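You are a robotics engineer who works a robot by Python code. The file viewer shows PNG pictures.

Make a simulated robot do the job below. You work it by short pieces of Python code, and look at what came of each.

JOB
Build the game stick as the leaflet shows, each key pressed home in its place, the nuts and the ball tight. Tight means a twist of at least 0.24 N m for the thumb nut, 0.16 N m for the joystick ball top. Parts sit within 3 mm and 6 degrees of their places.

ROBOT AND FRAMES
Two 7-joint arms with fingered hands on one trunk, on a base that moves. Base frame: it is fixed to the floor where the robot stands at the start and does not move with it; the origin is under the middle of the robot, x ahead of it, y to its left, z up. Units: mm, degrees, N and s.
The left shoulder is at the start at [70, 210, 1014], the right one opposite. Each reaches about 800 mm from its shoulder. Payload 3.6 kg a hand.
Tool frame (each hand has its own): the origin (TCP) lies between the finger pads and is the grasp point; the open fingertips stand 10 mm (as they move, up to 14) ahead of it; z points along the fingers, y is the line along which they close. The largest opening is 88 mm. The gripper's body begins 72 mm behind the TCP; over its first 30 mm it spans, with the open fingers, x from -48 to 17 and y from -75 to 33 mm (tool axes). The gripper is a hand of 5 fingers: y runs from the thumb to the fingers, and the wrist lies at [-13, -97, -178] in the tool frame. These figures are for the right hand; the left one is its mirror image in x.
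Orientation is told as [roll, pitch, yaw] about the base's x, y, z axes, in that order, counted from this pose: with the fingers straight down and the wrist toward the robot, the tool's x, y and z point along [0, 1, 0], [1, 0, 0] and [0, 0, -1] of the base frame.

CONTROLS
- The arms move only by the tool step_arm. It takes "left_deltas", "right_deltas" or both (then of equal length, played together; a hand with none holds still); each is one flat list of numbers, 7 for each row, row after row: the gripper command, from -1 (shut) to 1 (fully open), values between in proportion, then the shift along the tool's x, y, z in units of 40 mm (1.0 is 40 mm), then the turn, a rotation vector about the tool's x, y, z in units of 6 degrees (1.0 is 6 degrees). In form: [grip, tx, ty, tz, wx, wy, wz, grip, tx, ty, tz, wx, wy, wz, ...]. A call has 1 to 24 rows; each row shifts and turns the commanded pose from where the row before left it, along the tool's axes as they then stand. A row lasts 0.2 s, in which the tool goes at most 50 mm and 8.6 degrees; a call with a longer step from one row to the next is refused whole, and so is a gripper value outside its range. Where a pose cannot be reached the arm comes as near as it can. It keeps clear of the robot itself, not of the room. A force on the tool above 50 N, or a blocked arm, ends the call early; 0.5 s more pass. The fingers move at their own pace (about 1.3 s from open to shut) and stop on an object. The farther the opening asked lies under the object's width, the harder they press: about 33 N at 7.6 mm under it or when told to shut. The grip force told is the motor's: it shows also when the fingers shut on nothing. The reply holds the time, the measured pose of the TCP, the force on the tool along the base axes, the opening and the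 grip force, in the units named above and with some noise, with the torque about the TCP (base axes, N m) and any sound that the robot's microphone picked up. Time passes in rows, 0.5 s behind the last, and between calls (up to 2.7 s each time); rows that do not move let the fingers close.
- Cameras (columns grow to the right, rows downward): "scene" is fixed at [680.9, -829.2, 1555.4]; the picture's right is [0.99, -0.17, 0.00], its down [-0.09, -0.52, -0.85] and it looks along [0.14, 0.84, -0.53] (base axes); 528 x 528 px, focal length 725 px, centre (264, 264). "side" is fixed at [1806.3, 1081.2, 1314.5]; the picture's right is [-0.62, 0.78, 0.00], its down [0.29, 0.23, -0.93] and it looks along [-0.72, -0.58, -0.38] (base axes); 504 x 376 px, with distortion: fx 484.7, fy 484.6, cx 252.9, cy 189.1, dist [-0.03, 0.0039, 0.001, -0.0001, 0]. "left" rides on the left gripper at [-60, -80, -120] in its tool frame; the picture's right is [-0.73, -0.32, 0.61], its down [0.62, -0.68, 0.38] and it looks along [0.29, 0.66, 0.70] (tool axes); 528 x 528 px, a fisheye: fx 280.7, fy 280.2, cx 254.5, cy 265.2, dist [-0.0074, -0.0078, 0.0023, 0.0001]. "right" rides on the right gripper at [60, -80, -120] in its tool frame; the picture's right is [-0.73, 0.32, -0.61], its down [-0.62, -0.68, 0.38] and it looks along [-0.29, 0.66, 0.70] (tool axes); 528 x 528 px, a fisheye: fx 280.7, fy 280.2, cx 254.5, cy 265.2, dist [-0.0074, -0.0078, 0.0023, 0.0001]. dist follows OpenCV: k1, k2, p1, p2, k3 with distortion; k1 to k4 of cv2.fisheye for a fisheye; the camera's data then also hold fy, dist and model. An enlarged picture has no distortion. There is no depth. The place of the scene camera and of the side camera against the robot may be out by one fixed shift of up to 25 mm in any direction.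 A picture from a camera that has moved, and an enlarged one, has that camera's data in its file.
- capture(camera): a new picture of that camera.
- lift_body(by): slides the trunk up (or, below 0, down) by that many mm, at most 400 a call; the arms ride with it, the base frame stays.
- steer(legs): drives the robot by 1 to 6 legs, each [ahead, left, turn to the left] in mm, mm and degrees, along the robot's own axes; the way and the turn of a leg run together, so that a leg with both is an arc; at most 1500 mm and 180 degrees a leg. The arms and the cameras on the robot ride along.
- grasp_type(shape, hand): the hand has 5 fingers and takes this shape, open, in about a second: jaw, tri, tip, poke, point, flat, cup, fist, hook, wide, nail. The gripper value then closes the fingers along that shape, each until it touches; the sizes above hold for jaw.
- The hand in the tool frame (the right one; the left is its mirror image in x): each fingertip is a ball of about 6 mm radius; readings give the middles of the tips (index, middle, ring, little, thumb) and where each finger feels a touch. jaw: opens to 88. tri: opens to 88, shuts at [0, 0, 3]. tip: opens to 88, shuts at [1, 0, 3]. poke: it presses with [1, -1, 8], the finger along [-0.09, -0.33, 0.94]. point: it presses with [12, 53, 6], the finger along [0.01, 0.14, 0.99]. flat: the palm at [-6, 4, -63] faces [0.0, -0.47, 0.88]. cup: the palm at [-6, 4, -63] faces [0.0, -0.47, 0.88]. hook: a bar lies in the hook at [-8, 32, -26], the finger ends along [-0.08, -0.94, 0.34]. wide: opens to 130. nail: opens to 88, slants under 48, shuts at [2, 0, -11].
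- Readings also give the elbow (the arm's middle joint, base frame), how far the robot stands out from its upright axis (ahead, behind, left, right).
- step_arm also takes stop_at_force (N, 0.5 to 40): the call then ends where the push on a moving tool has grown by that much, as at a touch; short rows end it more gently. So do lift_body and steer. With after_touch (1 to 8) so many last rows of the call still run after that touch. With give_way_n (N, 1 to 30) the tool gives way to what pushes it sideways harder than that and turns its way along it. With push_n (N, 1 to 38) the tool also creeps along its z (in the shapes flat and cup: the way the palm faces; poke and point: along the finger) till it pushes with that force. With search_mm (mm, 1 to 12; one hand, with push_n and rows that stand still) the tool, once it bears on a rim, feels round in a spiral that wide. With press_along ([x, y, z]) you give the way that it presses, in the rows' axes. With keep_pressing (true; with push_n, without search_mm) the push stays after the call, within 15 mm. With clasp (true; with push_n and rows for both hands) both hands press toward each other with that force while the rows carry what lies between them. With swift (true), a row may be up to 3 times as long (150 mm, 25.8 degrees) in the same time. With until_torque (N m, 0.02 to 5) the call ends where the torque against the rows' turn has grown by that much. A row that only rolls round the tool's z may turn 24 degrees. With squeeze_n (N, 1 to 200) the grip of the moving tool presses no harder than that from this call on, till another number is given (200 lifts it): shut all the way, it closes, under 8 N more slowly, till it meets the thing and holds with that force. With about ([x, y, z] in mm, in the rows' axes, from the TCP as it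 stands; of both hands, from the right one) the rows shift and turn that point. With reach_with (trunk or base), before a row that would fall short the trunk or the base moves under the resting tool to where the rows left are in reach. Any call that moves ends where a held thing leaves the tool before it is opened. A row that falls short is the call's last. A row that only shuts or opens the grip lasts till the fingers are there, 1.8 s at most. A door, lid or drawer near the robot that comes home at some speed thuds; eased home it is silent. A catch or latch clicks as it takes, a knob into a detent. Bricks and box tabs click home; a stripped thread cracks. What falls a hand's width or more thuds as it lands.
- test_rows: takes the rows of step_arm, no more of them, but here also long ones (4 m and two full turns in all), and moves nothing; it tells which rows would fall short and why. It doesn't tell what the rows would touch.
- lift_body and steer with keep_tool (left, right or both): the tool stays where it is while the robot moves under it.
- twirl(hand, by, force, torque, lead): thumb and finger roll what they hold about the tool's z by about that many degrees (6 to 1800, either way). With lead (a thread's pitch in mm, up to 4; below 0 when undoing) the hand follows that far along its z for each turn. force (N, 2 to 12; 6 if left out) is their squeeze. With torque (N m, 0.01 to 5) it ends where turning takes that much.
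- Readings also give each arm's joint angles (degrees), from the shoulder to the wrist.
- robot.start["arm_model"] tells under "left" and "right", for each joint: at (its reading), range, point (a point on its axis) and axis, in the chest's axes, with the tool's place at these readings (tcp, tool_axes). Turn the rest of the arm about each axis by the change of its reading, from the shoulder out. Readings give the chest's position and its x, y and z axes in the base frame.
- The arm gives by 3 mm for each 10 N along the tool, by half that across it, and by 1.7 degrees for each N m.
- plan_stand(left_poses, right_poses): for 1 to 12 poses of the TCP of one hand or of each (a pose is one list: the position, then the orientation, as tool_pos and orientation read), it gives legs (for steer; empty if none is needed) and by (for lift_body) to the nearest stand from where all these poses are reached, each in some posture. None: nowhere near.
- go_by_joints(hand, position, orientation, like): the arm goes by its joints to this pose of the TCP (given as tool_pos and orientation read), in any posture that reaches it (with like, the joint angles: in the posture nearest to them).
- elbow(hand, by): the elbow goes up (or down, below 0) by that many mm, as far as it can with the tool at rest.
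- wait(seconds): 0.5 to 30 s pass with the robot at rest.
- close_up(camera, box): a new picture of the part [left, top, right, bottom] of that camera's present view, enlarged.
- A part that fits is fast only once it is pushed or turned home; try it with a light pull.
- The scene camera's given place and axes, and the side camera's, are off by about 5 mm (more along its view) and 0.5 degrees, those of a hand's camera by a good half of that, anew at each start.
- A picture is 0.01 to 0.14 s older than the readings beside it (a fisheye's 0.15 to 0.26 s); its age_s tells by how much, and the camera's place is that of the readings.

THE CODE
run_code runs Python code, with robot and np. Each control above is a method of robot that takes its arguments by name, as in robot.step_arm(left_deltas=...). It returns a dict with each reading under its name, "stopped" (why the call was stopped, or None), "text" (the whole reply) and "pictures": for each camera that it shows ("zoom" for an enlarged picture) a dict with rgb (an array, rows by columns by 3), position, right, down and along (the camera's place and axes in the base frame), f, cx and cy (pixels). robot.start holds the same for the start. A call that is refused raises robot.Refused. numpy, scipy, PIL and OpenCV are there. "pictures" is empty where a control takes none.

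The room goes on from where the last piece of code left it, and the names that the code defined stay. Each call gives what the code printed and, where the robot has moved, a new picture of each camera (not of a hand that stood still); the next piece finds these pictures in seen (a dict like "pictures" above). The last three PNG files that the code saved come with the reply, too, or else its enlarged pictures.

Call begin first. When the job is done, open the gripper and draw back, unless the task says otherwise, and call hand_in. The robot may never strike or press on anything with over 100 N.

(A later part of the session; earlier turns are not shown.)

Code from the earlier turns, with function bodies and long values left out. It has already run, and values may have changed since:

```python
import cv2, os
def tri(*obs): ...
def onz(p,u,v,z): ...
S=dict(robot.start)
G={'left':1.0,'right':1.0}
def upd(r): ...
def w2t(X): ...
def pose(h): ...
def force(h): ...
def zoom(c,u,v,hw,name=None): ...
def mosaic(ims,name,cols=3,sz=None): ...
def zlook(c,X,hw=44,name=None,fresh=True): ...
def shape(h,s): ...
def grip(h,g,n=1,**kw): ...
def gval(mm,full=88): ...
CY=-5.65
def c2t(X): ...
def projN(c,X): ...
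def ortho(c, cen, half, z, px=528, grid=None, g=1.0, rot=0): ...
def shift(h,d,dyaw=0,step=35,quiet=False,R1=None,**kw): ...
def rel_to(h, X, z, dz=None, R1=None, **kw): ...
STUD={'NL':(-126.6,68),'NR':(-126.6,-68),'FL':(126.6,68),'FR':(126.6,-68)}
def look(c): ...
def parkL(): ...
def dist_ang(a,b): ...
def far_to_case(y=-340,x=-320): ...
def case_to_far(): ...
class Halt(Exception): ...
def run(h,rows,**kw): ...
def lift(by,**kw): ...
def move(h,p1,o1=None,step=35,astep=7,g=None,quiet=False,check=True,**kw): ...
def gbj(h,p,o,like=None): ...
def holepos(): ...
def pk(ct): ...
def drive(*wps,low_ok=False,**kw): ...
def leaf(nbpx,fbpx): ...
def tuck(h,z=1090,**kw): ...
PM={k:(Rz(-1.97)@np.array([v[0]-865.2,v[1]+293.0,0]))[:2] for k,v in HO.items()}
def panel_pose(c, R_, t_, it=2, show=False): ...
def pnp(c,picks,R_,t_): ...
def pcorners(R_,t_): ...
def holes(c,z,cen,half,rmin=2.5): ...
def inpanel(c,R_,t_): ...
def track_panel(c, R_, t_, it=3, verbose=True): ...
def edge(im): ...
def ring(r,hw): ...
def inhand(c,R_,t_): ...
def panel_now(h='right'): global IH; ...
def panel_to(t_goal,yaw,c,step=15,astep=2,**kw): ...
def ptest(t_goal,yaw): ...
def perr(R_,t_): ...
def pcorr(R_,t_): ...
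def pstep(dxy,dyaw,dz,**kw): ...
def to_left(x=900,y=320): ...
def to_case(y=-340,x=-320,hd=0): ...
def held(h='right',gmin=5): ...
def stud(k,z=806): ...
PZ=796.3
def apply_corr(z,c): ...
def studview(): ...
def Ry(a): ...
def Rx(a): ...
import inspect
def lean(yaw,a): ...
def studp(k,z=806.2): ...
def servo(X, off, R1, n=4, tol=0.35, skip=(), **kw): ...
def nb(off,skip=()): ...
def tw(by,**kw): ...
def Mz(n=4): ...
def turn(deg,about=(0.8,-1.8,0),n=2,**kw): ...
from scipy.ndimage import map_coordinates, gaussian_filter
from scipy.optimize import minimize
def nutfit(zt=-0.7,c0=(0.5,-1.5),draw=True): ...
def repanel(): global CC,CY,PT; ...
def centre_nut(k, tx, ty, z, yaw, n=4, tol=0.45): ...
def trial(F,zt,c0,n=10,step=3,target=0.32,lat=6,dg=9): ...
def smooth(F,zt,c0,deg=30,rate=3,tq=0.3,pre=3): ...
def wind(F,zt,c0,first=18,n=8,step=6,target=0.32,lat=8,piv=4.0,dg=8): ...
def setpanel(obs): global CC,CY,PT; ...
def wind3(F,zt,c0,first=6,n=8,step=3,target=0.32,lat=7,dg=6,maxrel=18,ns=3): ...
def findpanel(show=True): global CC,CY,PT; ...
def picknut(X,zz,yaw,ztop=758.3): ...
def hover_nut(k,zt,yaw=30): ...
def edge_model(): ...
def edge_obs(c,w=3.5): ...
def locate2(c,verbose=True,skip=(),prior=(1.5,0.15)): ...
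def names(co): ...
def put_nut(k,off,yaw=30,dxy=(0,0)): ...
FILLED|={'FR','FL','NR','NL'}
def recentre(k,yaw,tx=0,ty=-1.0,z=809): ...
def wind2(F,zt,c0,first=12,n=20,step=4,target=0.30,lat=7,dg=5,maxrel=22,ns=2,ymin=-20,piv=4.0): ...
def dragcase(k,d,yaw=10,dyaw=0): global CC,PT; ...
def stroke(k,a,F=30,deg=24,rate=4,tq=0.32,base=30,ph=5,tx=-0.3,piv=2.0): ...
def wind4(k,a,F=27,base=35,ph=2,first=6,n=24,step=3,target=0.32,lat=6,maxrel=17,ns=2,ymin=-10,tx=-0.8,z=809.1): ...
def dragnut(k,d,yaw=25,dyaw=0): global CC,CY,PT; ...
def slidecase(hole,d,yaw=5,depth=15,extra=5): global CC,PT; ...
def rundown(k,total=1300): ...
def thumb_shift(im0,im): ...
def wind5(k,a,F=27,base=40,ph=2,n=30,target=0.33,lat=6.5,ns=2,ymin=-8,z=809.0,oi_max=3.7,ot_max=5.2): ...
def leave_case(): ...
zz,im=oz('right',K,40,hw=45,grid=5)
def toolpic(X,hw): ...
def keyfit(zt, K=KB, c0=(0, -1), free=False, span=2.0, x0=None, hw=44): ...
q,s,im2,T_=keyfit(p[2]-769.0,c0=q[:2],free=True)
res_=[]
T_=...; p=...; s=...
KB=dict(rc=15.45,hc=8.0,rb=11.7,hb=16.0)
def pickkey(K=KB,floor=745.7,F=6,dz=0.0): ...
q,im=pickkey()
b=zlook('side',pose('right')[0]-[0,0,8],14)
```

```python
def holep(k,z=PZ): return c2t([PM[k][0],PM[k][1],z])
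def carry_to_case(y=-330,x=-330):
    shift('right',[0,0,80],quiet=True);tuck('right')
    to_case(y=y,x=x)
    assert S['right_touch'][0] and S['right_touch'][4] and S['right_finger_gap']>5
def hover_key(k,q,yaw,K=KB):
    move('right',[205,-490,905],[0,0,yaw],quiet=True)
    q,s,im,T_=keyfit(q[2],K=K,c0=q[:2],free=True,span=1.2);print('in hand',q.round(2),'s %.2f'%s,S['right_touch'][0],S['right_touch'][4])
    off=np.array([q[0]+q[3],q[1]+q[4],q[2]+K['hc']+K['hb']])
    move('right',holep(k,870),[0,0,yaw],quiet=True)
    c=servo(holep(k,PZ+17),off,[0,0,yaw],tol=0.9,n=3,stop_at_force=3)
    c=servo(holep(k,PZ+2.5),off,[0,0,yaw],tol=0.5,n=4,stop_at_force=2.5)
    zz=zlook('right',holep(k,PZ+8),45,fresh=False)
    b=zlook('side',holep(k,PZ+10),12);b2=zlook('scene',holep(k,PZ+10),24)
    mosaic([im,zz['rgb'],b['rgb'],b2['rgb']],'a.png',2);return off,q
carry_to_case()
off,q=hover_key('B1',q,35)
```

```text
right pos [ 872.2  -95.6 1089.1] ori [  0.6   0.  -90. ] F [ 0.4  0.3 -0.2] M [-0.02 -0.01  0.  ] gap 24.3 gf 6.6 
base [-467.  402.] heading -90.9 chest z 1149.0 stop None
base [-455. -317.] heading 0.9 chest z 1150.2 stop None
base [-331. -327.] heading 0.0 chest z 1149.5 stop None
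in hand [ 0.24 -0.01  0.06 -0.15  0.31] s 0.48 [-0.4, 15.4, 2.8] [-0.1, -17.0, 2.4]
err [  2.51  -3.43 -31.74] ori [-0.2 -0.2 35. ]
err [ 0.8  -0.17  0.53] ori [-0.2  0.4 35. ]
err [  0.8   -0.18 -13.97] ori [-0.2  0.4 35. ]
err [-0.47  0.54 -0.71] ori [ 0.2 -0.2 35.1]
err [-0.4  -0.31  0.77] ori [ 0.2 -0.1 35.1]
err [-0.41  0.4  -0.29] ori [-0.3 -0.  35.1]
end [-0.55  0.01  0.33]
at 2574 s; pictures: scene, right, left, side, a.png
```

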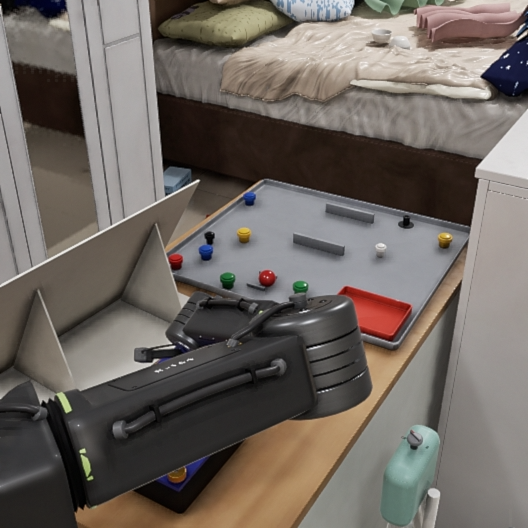

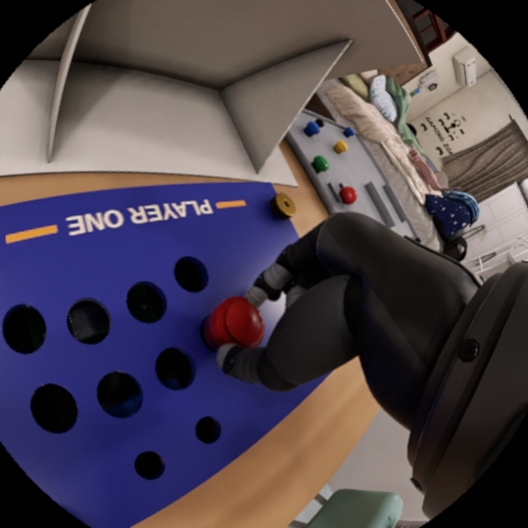

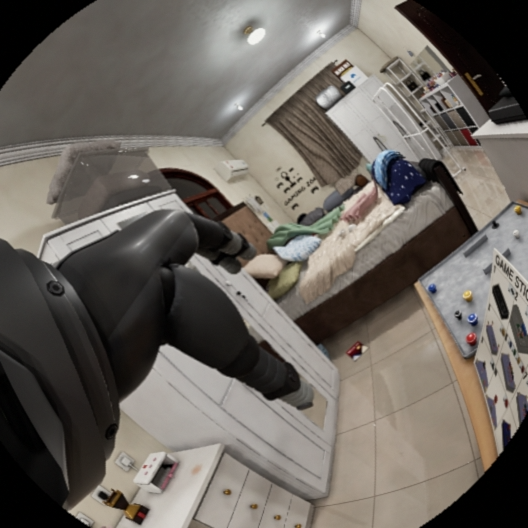

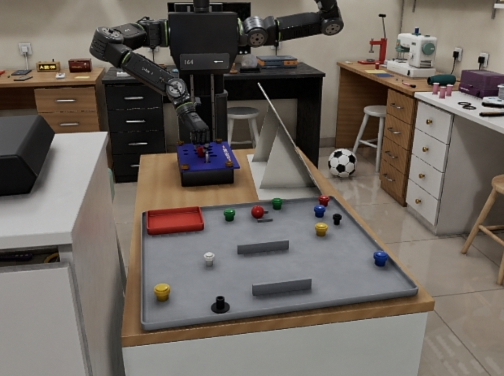

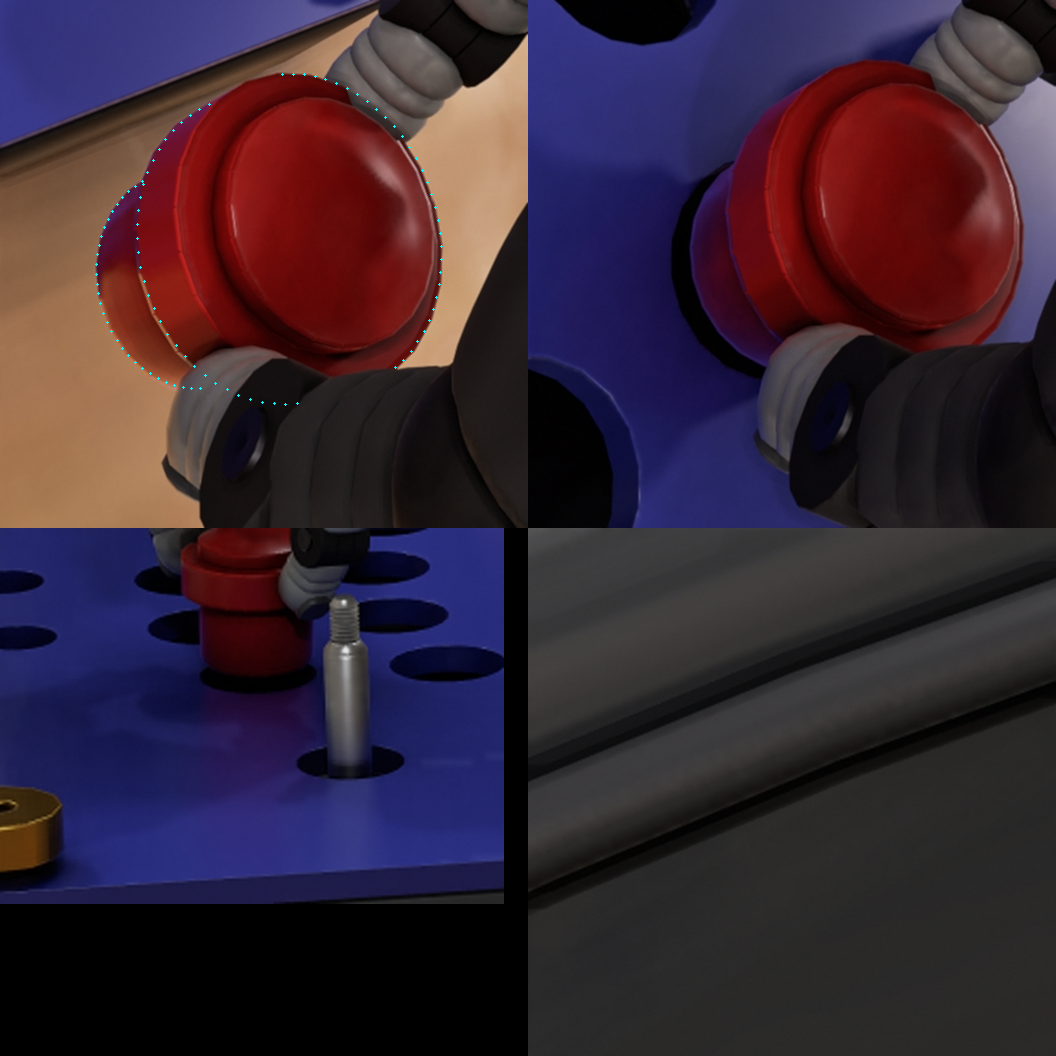

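```python
def sounds(r): return [l for l in r['text'].split('\n') if any(w in l for w in('sound','heard','click','crack','thud'))]
r=shift('right',[-0.3,0,-16],step=1.5,stop_at_force=3);print(sounds(r))
c=nb(off);zz=zlook('right',holep('B1',PZ+8),45,fresh=False);b=zlook('side',holep('B1',PZ+10),12)
mosaic([zz['rgb'],b['rgb']],'a.png',2)
```

```text
right pos [ 225.4 -385.9  806.3] ori [-0.3 -0.1 35.1] F [1.1 1.3 0.9] M [ 0.04 -0.   -0.02] gap 25.5 gf 5.5 
[]
pt [ 225.42 -386.52  781.4 ] F [0.93 0.61 0.  ] M [0.01, 0.0, -0.01] gap 24.4 [-0.1, 15.2, 2.9] [0.6, -14.9, 2.1]
at 2577 s; pictures: scene, right, side, a.png
```

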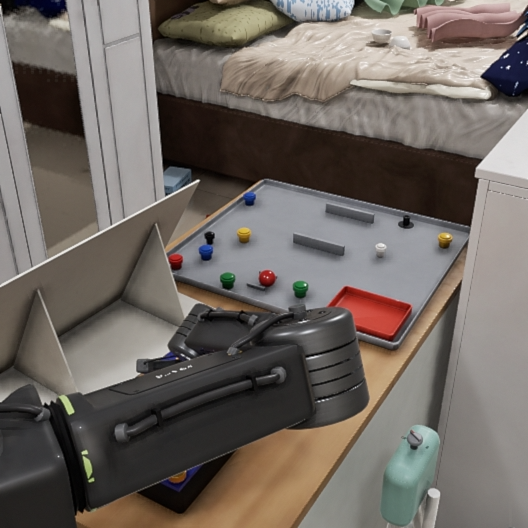

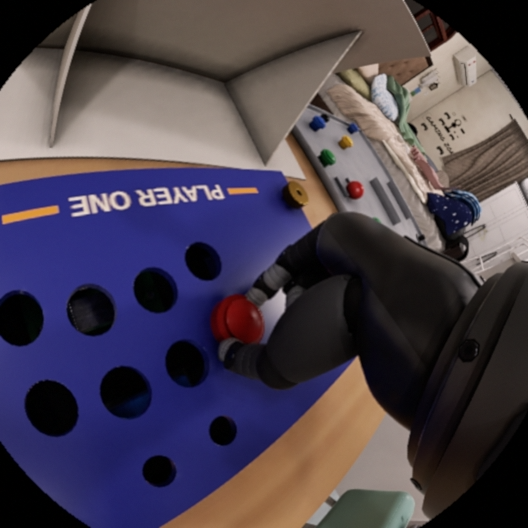

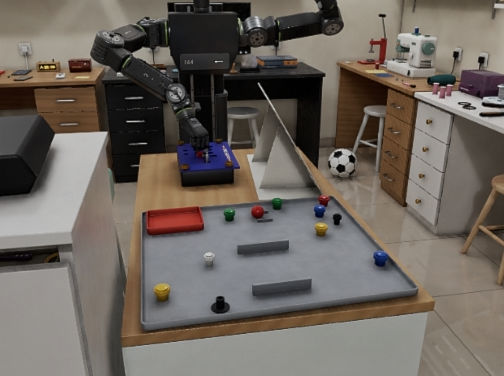

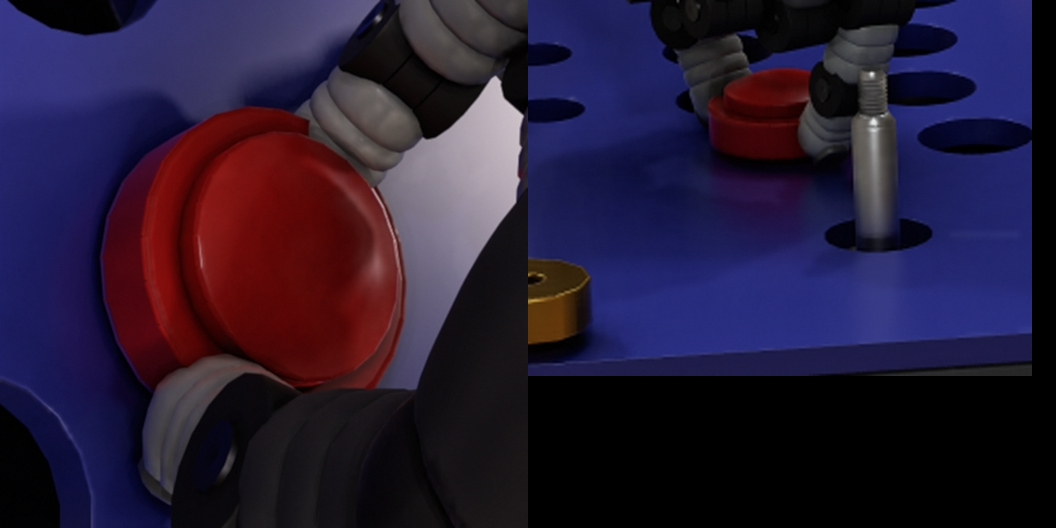

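```python
r=grip('right',gval(40));print(sounds(r))
shift('right',[0,0,35],quiet=True,stop_at_force=4)
FILLED.add('B1')
def keyheight(k,K=KB,hw=7):
    # height of the collar's top from the side camera, and pictures
    b=zlook('side',holep(k,PZ+5),hw);return b
b0=keyheight('B1')
shape('right','poke');print(S['right_fingertips'][0])
PK=np.array([1.0,1.5,9.5])
c=servo(holep('B1',814),PK,[0,0,35],tol=1.0,n=3,stop_at_force=3)
r=shift('right',[0,0,-12],step=1.5,stop_at_force=3);print(sounds(r));nb(PK)
for i in range(3):
    r=shift('right',[0,0,-10],step=1,stop_at_force=7,quiet=True);print(sounds(r),r['stopped'] is not None);c=nb(PK)
    if sounds(r): break
b1=keyheight('B1')
shift('right',[0,0,30],quiet=True)
b2=keyheight('B1')
mosaic([b0['rgb'],b1['rgb'],b2['rgb']],'a.png',3)
```

```text
[]
poke [[2.1, 4.2, 3.6], [-8.3, -3.4, -34.6], [-20.2, -5.8, -42.5], [-32.9, -7.5, -46.0], [10.7, 0.1, -32.3]] 0.0
[2.1, 4.2, 3.6]
err [  0.23  -0.13 -17.29] ori [ 0.1 -0.  35.1]
err [0.31 0.27 0.74] ori [ 0.2  0.  35.1]
right pos [ 224.6 -386.5  817.5] ori [ 0.2  0.  35.1] F [0.7 0.4 1.1] M [ 0.02 -0.01 -0.01] gap 0.0 gf 0.1 STOP stopped in row 7 (right hand): the force on the tool changed by as much as was asked; the commanded pose now l
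['heard: snap']
pt [ 224.86 -385.18  808.24] F [ 0.12 -0.26  1.86] M [0.02, 0.04, -0.02] gap 0.0 [4.1, 3.4, 9.2] None
[] True
pt [ 225.68 -384.94  808.26] F [-1.29 -0.69  3.07] M [0.0, 0.01, -0.01] gap 0.0 [3.6, 4.1, 8.8] None
[] True
pt [ 225.71 -384.7   808.32] F [-0.48 -0.45  1.55] M [0.0, 0.02, 0.01] gap 0.0 [4.0, 6.3, 8.8] None
[] True
pt [ 225.29 -384.54  808.53] F [-1.12 -0.79  2.65] M [0.02, 0.02, -0.03] gap 0.0 [4.4, 7.1, 10.1] None
at 2596 s; pictures: scene, right, side, a.png
```

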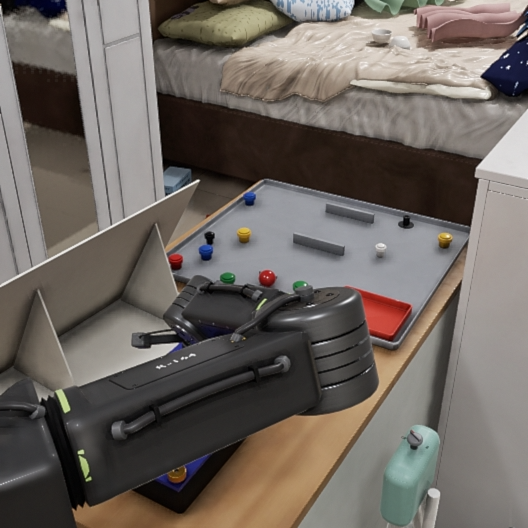

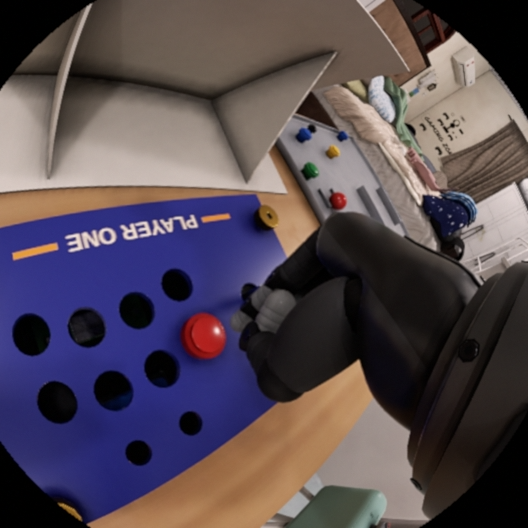

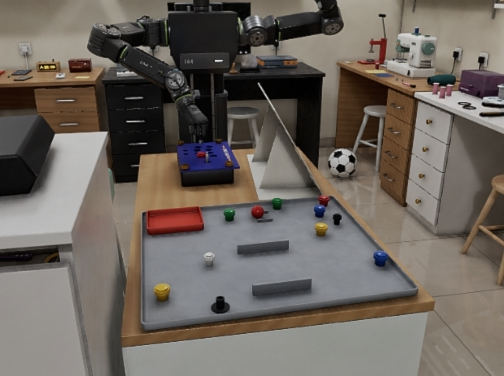

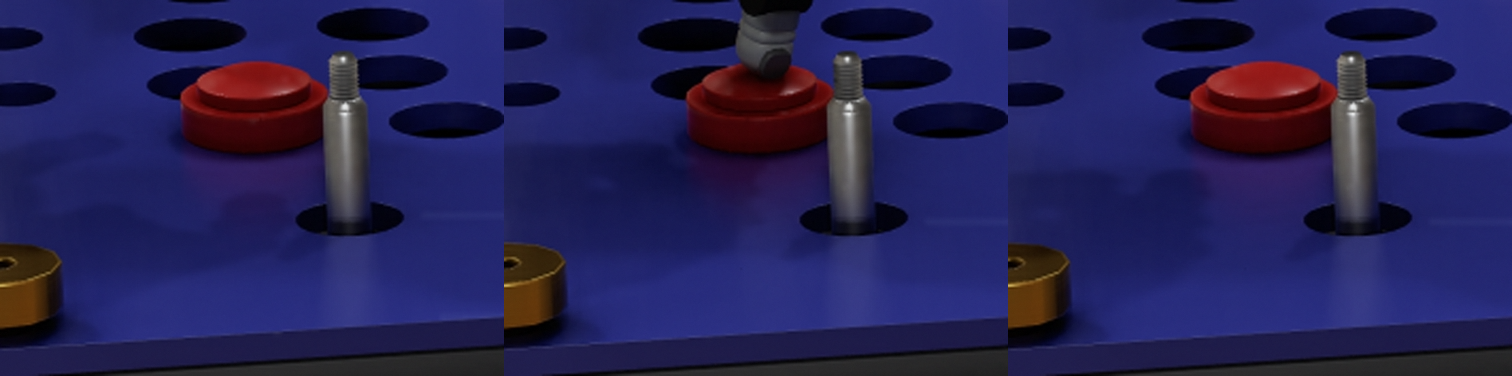

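```python
def colmask(im,col):
    f=im.astype(float)+4;R_,G_,B_=f[...,0],f[...,1],f[...,2]
    return {'red':(R_>1.9*G_)&(R_>1.9*B_),'yellow':(R_>2*B_)&(G_>1.5*B_)&(R_>60),'green':(G_>1.5*R_)&(G_>1.15*B_),'blue':(B_>1.7*R_)&(B_>1.35*G_),
            'black':f.max(2)<50,'white':f.min(2)>np.median(f.mean(2))*1.15}[col]
def findkey(X,col,ztop=769.7,r=15.4):
    c=look('right');im=ortho(c,X[:2],40,ztop,px=160);m=colmask(im,col).astype(np.float32)
    k=np.zeros((81,81),np.float32);yy,xx=np.mgrid[-40:41,-40:41]*0.5;rr=np.hypot(xx,yy)
    u=(c['position'][:2]-X[:2]);u/=np.linalg.norm(u);far=(xx*u[0]-yy*u[1])<0.3*rr
    k[rr<r]=1;k[(rr>r+0.5)&(rr<r+4)&far]=-2
    s=cv2.filter2D(m,-1,k);v,u_=np.unravel_index(np.argmax(s),s.shape)
    P=np.array([X[0]+(u_-79.5)*0.5,X[1]-(v-79.5)*0.5]);print(col,'at',P,'fill %.2f'%(s.max()/(rr<r).sum()))
    assert s.max()/(rr<r).sum()>0.6
    return P,c
def fetch(X,col,stand,yaw=-90,K=KB,opening=46,go=True):
    X=np.array(X,float)
    if go:
        shape('right','tip');grip('right',gval(opening),squeeze_n=6);leave_case();to_left(x=stand[0],y=stand[1])
    ztop=745.7+K['hc']+K['hb']
    move('right',[X[0],X[1]-8,900],[0,0,yaw],quiet=True);move('right',[X[0],X[1]-8,ztop+55],[0,0,yaw],quiet=True)
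    P,c=findkey(X,col,ztop,K['rc'])
    rel_to('right',[P[0],P[1],ztop+17],c,R1=[0,0,yaw],quiet=True,stop_at_force=4)
    return c
c=fetch((733,-138),'yellow',(850,360))
q,im=pickkey()
mosaic([c['rgb'],im],'a.png',2)
```

```text
tip [[0.0, 47.3, 2.8], [-6.9, -3.1, -39.1], [-21.2, -5.5, -46.3], [-31.2, -7.0, -51.8], [-0.2, -48.1, 2.4]] 79.5
right pos [ 136.8 -515.3 1087.9] ori [-0.1 -0.1  0.1] F [-0.2 -0.6  0.4] M [ 0.03 -0.01  0.  ] gap 47.2 gf 0.0 
[133.3, 56.4, -116.0, 127.0, 79.8, -71.4, 71.4]
base [696. 423.] heading -89.6 chest z 1154.0 stop None
base [849. 359.] heading -89.7 chest z 1154.3 stop None
yellow at [ 735.25 -134.25] fill 0.95
key at [-2.6 -0.5] s 0.43 dz -17.2
key at [ 0.9 -1.8] s 0.44 dz -15.9
key at [-0.1 -0.1] s 0.47 dz 0.1
key at [-0.1 -0.1] s 0.47 dz 0.0
key at [ 1.  -2.8] s 0.43 dz 1.4
Traceback (most recent call last):
  File "code212", line 24, in <module>
    q,im=pickkey()
         ~~~~~~~^^
  File "code208", line 11, in pickkey
    assert np.hypot(*d[:2])<1.6 and abs(d[2])<1.8 and s>0.3
           ^^^^^^^^^^^^^^^^^^^^^^^^^^^^^^^^^^^^^^^^^^^^^^^^
AssertionError
at 2633 s; pictures: scene, right, left, side, 3636_zoom.png, 3641_zoom.png, 3646_zoom.png
```

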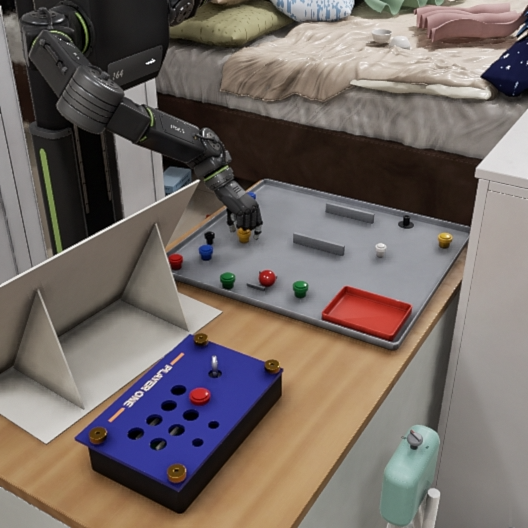

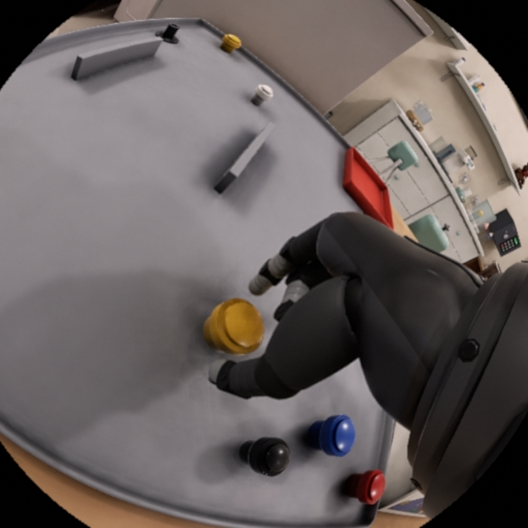

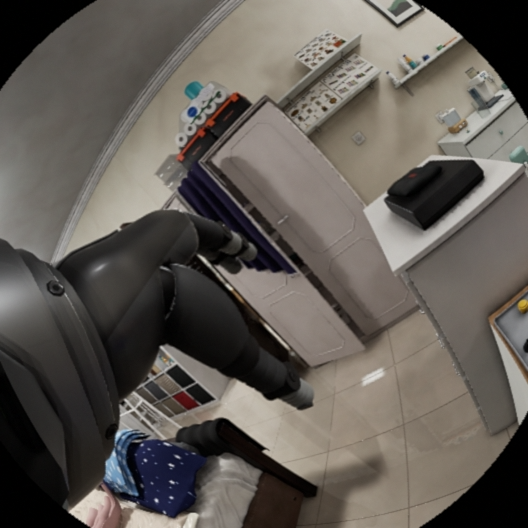

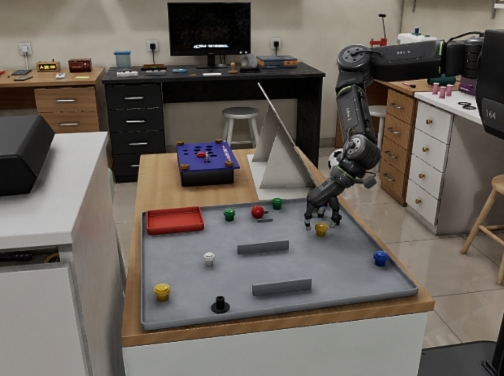

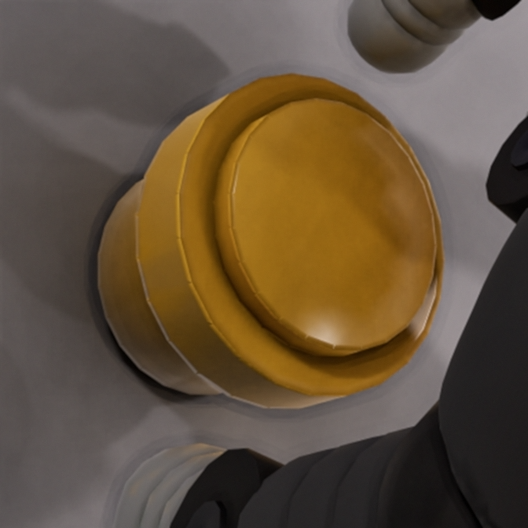

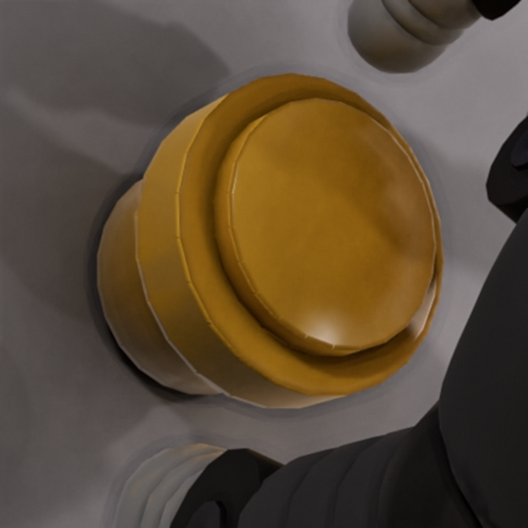

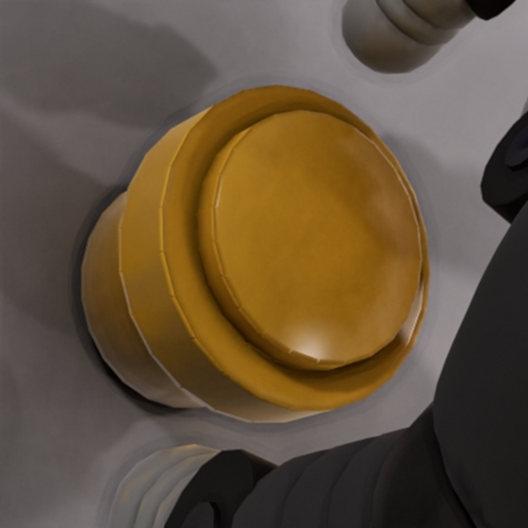

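```python
def pickkey(K=KB,floor=745.7,F=6,dz=0.0):
    ztop=floor+K['hc']+K['hb'];zg=ztop-K['hc']/2+3.3+dz
    for i in range(9):
        p,R=look('right')['tool'];q,s,im,T_=keyfit(p[2]-ztop,K=K,c0=(0,-0.6),span=3.2);p,R=T_
        e=np.array([q[0]-0.1,q[1]+0.6,0]);d=R@e;d[2]=zg-p[2];print('key at',q[:2].round(1),'s %.2f'%s,'dz %.1f'%d[2])
        ok=abs(e[0])<0.75 and abs(e[1])<1.2 and abs(d[2])<1.2
        if ok or i==8: break
        if np.hypot(*d[:2])>3: d[2]=0 if abs(d[2])>5 else d[2]
        shift('right',d,quiet=True,stop_at_force=3)
    assert ok and s>0.3
    zt=p[2]-ztop
    grip('right',-1,squeeze_n=F);grip('right',-1,n=3)
    shift('right',[0,0,35],step=8,quiet=True)
    q,s,im,T_=keyfit(zt,K=K,c0=(0.1,-0.6),free=True);print('zt %.1f'%zt,'in hand',q.round(2),'s %.2f'%s,S['right_finger_gap'],S['right_touch'])
    assert abs(q[0])<2 and np.hypot(q[3],q[4])<2.0 and S['right_touch'][0] and S['right_touch'][4]
    return q,im
def bestyaw(k,rc=15.5,lo=0,hi=55):
    out=[]
    for yw in range(lo,hi+1,5):
        u=np.array([np.cos(np.radians(yw-CY)),np.sin(np.radians(yw-CY))]);cl=99
        for j in FILLED:
            if j in STUD or j==k: continue
            for sg in(1,-1):
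                for rr in (rc+6,rc+11): cl=min(cl,np.linalg.norm(np.array(PM[k][:2])+sg*u*rr-PM[j][:2])-(15.5 if j[0]!='S' else 11)-7)
        out.append((min(cl,8)-0.01*abs(yw-30),yw))
    print('yaw',max(out));return max(out)[1]
q,im=pickkey()
carry_to_case()
off,q=hover_key('B2',q,bestyaw('B2'))
```

```text
key at [ 1.  -2.8] s 0.43 dz 1.4
key at [0.1 0.9] s 0.46 dz -1.7
key at [-0.4 -0.2] s 0.44 dz 0.4
zt -1.1 in hand [-0.88 -0.38  0.01 -0.82  0.37] s 0.35 24.4 [[-0.4, 14.2, 3.4], None, None, None, [-0.7, -15.5, 2.9]]
right pos [ 659.2 -110.  1090.1] ori [  0.5   0.  -89.8] F [-0.  -0.3 -0.4] M [ 0.03 -0.01  0.  ] gap 24.4 gf 6.2 
base [-454.  406.] heading -90.1 chest z 1155.5 stop None
base [-457. -342.] heading -0.1 chest z 1154.7 stop None
base [-332. -332.] heading 0.1 chest z 1153.1 stop None
yaw (np.float64(0.7933050412198739), 55)
in hand [-0.81 -0.92  1.19 -0.54  0.41] s 0.37 [0.2, 15.0, 4.0] [0.3, -16.2, 3.8]
err [  0.38   1.65 -31.49] ori [ 0.1  0.3 55. ]
err [-0.21  0.03  0.  ] ori [-0.  -0.1 55. ]
err [ -0.2    0.04 -14.5 ] ori [-0.  -0.1 55. ]
err [-0.22  0.26 -0.14] ori [-0.1 -0.1 55. ]
at 2669 s; pictures: scene, right, left, side, a.png
```

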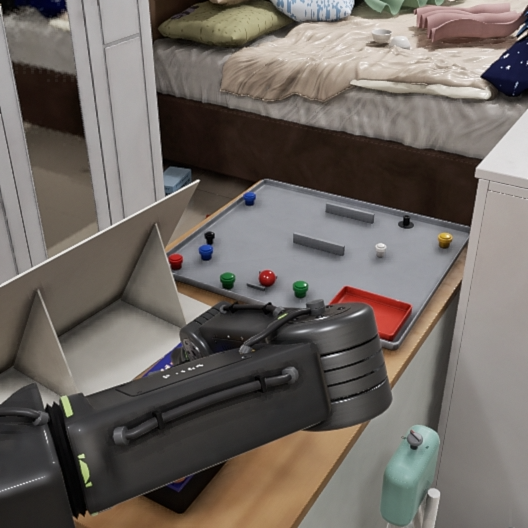

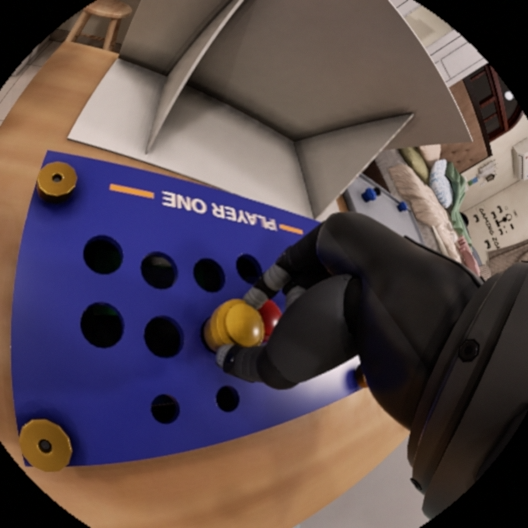

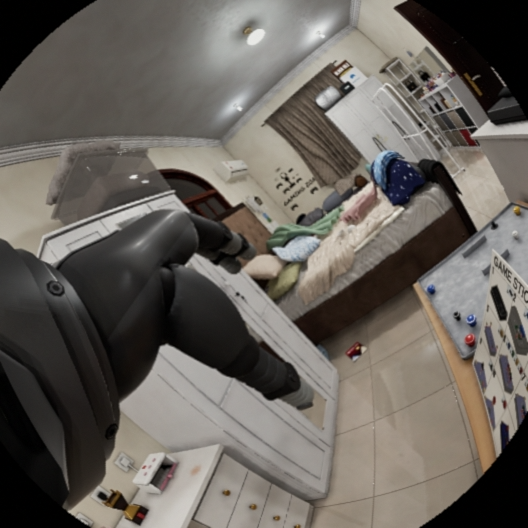

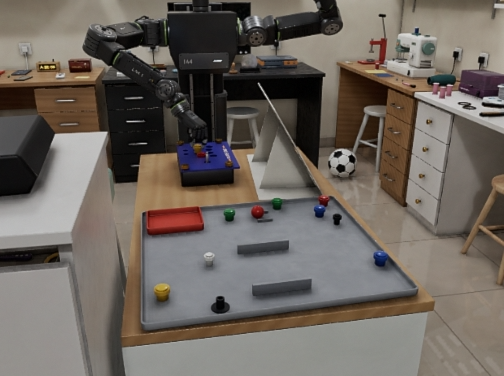

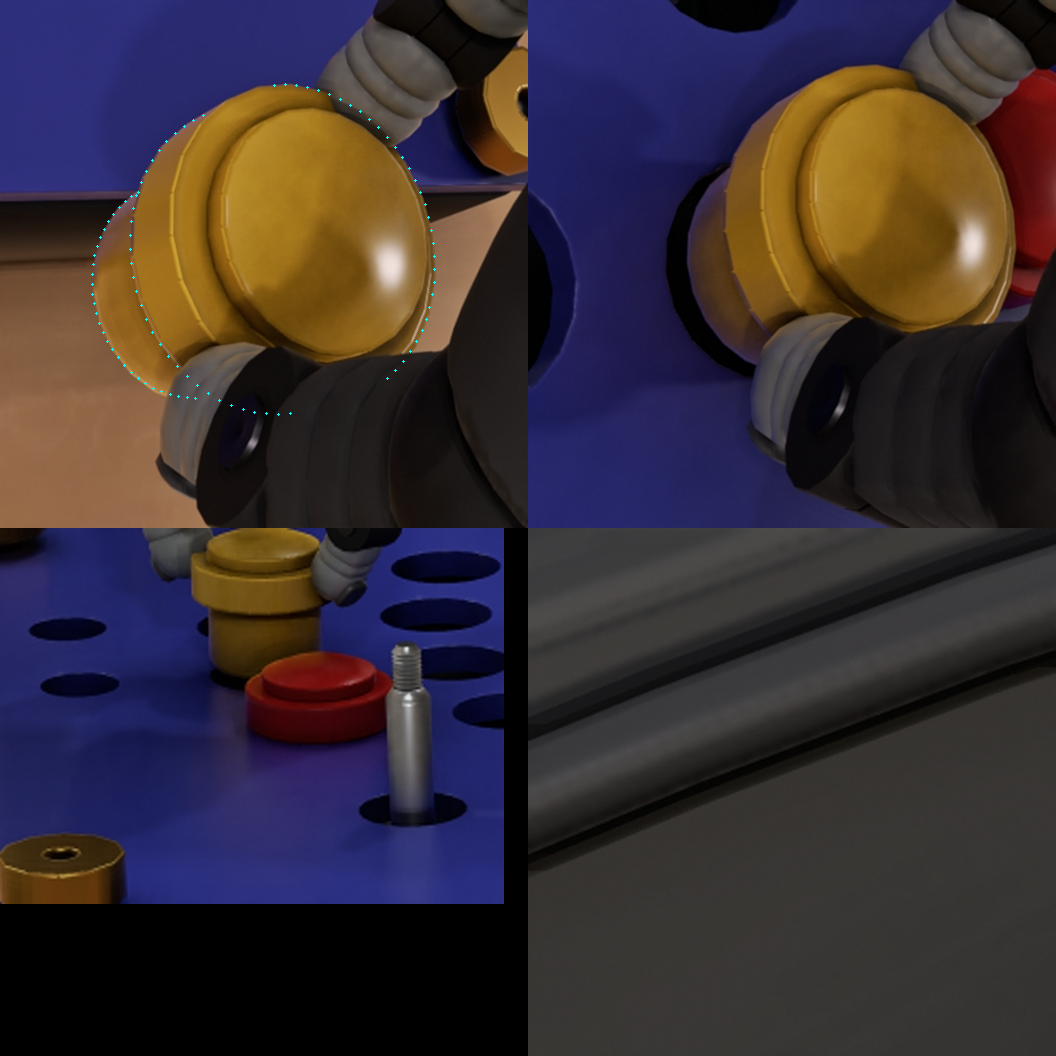

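```python
def insert_key(k,off,K=KB,depth=9.0,bias=(0,0)):
    r=shift('right',[bias[0],bias[1],-(depth+2.5)],step=1.5,stop_at_force=3,quiet=True);snd=sounds(r)
    c=nb(off);zb=(c['tool'][0]+c['tool'][1]@off)[2]
    q,s,im,T_=keyfit(off[2]-K['hc']-K['hb'],K=K,c0=off[:2],span=2.4);print('stopped',bool(r['stopped']),snd,'key',q[:2].round(1),round(s,2))
    if r['stopped'] and zb>PZ-5 or np.hypot(q[0]-off[0],q[1]-off[1])>2.4:
        mosaic([im,zlook('side',holep(k,PZ+10),12)['rgb']],'a.png',2);raise Halt('key not in')
    r=grip('right',gval(2*K['rc']+7));print(sounds(r))
    shift('right',[0,0,35],quiet=True,stop_at_force=4);FILLED.add(k)
def press_key(k,yaw=30,top=808.3,F=10):
    b0=zlook('side',holep(k,PZ+5),9)
    shape('right','poke');PKo=np.array([2.5,3.0,9.5])
    c=servo(holep(k,top+7),PKo,[0,0,yaw],tol=1.3,n=3,stop_at_force=3)
    r=shift('right',[0,0,-14],step=1.5,stop_at_force=3,quiet=True);snd=sounds(r);print('touch',snd);nb(PKo)
    r=upd(robot.step_arm(right_deltas=[G['right'],0,0,0,0,0,0]*8,push_n=F));snd+=sounds(r);print('push',sounds(r),r['stopped'],force('right').round(1));nb(PKo)
    shift('right',[0,0,35],quiet=True)
    b2=zlook('side',holep(k,PZ+5),9);zz=zlook('right',holep(k,PZ+5),50)
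    mosaic([b0['rgb'],b2['rgb'],zz['rgb']],'a.png',3);SNAP[k]=snd;return snd
SNAP={'B1':['snap']}
insert_key('B2',off,bias=(-0.3,-0.2))
press_key('B2')
```

```text
pt [ 190.97 -393.37  787.91] F [-0.28 -0.38 -0.11] M [-0.01, -0.01, 0.01] gap 18.6 [-0.3, 14.5, 4.0] [-0.2, -16.0, 1.5]
stopped False [] key [-0.8 -0.8] 0.38
[]
poke [[1.2, 6.4, 3.5], [-7.5, -3.3, -35.4], [-21.2, -6.1, -43.2], [-32.1, -6.9, -47.6], [11.0, 0.9, -31.5]] 0.0
err [  0.75  -4.97 -23.81] ori [-0.1 -0.1 54.9]
err [-0.18  0.05  0.44] ori [ 0.   0.1 30. ]
touch ['heard: snap']
pt [ 190.24 -393.    808.3 ] F [-0.03 -0.37 -0.11] M [0.01, 0.0, 0.0] gap 0.0 [-0.3, 14.5, 4.0] [-0.2, -16.0, 1.5]
push [] None [0.2 1.1 7.5]
pt [ 189.72 -393.35  807.94] F [-0.58  0.95  7.94] M [0.02, 0.0, 0.01] gap 0.0 [4.1, 3.2, 7.6] None
Traceback (most recent call last):
  File "code214", line 20, in <module>
    press_key('B2')
    ~~~~~~~~~^^^^^^
  File "code214", line 17, in press_key
    mosaic([b0['rgb'],b2['rgb'],zz['rgb']],'a.png',3);SNAP[k]=snd;return snd
    ~~~~~~^^^^^^^^^^^^^^^^^^^^^^^^^^^^^^^^^^^^^^^^^^^
  File "code19", line 18, in mosaic
    for k,i in enumerate(ims): M[k//cols*h:k//cols*h+i.shape[0],k%cols*w:k%cols*w+i.shape[1]]=i
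                               ~^^^^^^^^^^^^^^^^^^^^^^^^^^^^^^^^^^^^^^^^^^^^^^^^^^^^^^^^^^^^^
ValueError: could not broadcast input array from shape (528,528,3) into shape (376,504,3)
at 2686 s; pictures: scene, right, side, 3710_zoom.png, 3728_zoom.png, 3730_zoom.png
```

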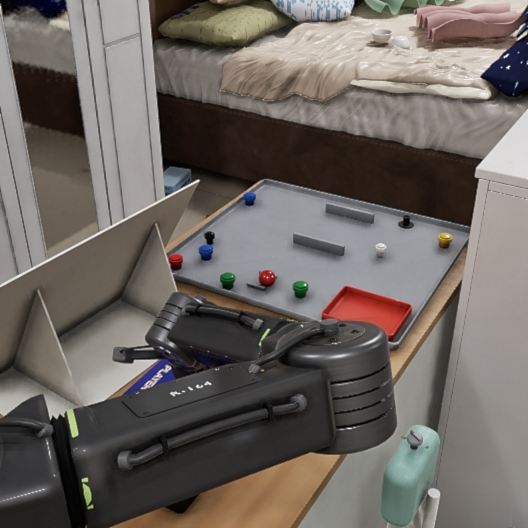

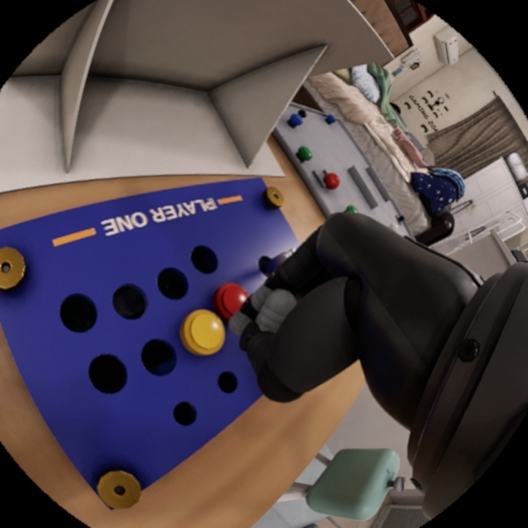

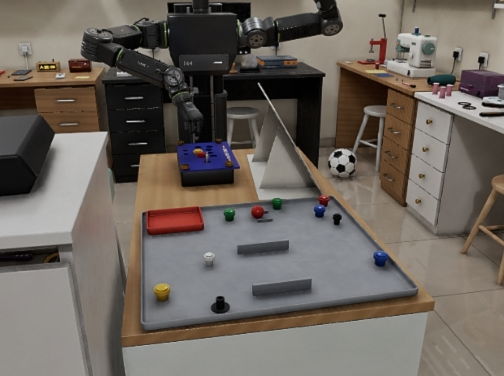

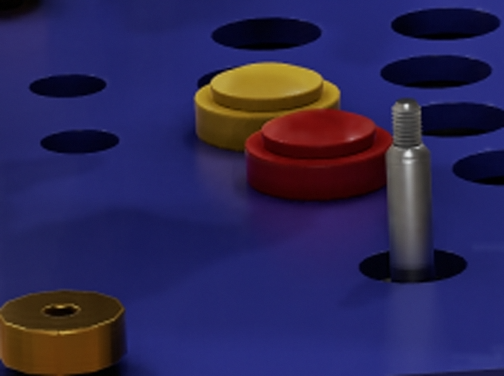

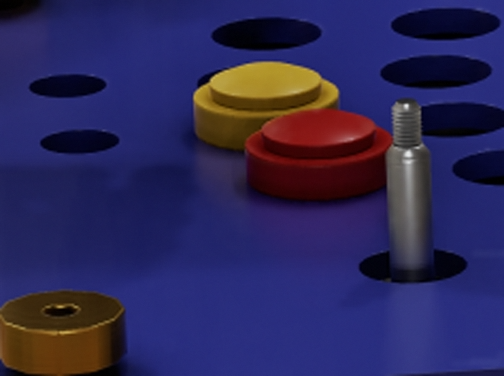

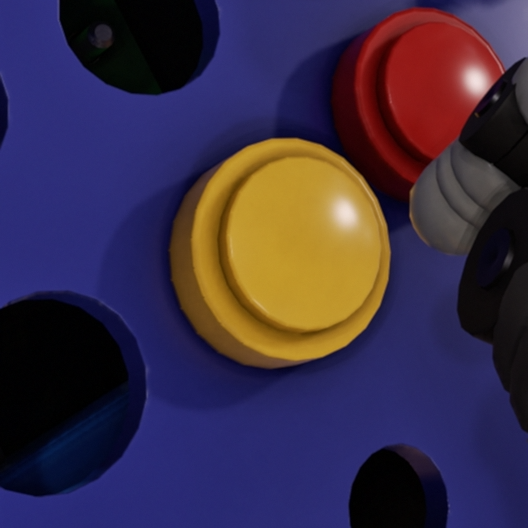

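```python
SNAP['B2']=['snap']
_m=mosaic
def mosaic(ims,name,cols):
    h=max(i.shape[0] for i in ims);w=max(i.shape[1] for i in ims)
    return _m([np.pad(i,((0,h-i.shape[0]),(0,w-i.shape[1]),(0,0))) for i in ims],name,cols)
sc=look('scene');sd=look('side');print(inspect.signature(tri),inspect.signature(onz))
print('top far',onz(sc,199,181,1010).round(),onz(sd,297,146,1010).round(),'top near',onz(sd,259,82,1010).round())
print('base far back',onz(sc,222,313,744).round(),onz(sd,258,197,744).round(),'front',onz(sd,323,197,744).round())
z1_=zoom('side',290,150,70);mosaic([z1_['rgb']],'a.png',1)
```

```text
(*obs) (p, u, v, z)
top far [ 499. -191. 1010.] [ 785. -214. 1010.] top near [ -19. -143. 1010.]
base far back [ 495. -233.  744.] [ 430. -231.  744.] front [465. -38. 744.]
at 2686 s; pictures: a.png
```

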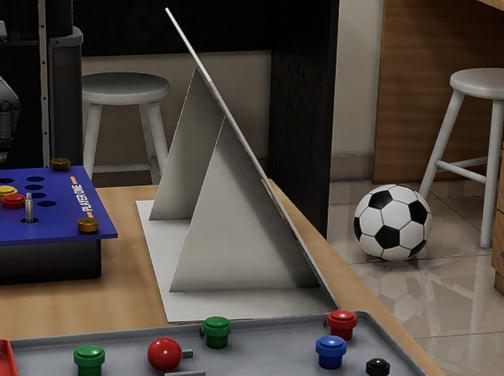

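```python
def leafdist(X):
    # distance to a prism around the leaflet and its stand
    dx=max(X[0]-508,60-X[0],0);y,z=X[1],X[2];P_=np.array([[-243,745],[-30,745],[-165,1013],[-198,1013]],float)
    d=-cv2.pointPolygonTest(P_.astype(np.float32),(float(y),float(z)),True);return np.hypot(dx,max(d,0))
def clearance():
    p,R=pose('right');w=p+R@[-13,-97,-178];e=w2t(S['right_elbow']);cam_=p+R@[60,-80,-120]
    a=min(leafdist(e+(w-e)*t)-(65-15*t) for t in np.linspace(0,1,12))
    h=min(leafdist(p+R@np.array(v))-r for v,r in(([-13,-97,-178],48),([-14,-55,-120],42),([-15,-10,-75],45),([-35,10,-45],22),([0,-30,0],10),([0,30,0],10),([60,-80,-120],28)))
    return a,h
def descend(P,R_,zs,minc=20):
    for z in zs:
        move('right',[P[0],P[1],z],R_,quiet=True,stop_at_force=8 if z<1000 else 20)
        if S['stopped']: raise Halt('touched on the way down')
        cl=clearance()
        if min(cl)<minc: raise Halt('near the leaflet %s at z %d'%(np.round(cl),z))
    print('clear by',np.round(cl),'elbow',w2t(S['right_elbow']).round())
def fetch(X,col,stand,yaw=-90,K=KB,opening=46,go=True,hd=None):
    X=np.array(X,float)
    if go:
        shape('right','tip');grip('right',gval(opening),squeeze_n=6);leave_case();to_left(x=stand[0],y=stand[1])
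        if hd: drive(('t',hd))
    ztop=745.7+K['hc']+K['hb']
    descend([X[0],X[1]-8],[0,0,yaw],(1040,960,890,ztop+55) if X[0]<700 else (900,ztop+55))
    P,c=findkey(X,col,ztop,K['rc'])
    rel_to('right',[P[0],P[1],ztop+17],c,R1=[0,0,yaw],quiet=True,stop_at_force=4);print('clear',np.round(clearance()))
    return c
c=fetch((607,-348),'green',(950,305),yaw=-112)
q,im=pickkey()
mosaic([c['rgb'],im],'a.png',2)
```

```text
tip [[0.5, 48.3, 2.0], [-6.6, -2.9, -40.5], [-21.6, -6.0, -46.9], [-31.1, -6.4, -52.1], [0.1, -47.9, 1.6]] 78.5
right pos [ 138.8 -517.5 1090.3] ori [-0.1 -0.4  0.4] F [-0.4 -0.   0.4] M [0.01 0.02 0.02] gap 46.1 gf 0.2 
[132.4, 56.5, -114.8, 126.7, 79.6, -71.6, 71.0]
base [796. 405.] heading -90.1 chest z 1153.8 stop None
base [948. 308.] heading -89.8 chest z 1154.8 stop None
clear by [48. 90.] elbow [ 552.   -9. 1140.]
green at [ 612.25 -344.25] fill 0.91
clear [39. 84.]
key at [ 0.8 -0.6] s 0.48 dz -15.8
key at [ 0.5 -0.2] s 0.52 dz -0.9
zt 0.2 in hand [ 2.29 -0.95  1.1  -1.21  0.18] s 0.42 22.3 [[0.2, 13.1, 3.2], None, None, None, [1.7, -16.0, 3.0]]
Traceback (most recent call last):
  File "code216", line 28, in <module>
    q,im=pickkey()
         ~~~~~~~^^
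  File "code213", line 15, in pickkey
    assert abs(q[0])<2 and np.hypot(q[3],q[4])<2.0 and S['right_touch'][0] and S['right_touch'][4]
           ^^^^^^^^^^^^^^^^^^^^^^^^^^^^^^^^^^^^^^^^^^^^^^^^^^^^^^^^^^^^^^^^^^^^^^^^^^^^^^^^^^^^^^^
AssertionError
at 2743 s; pictures: scene, right, left, side, 3762_zoom.png, 3768_zoom.png, 3775_zoom.png
```

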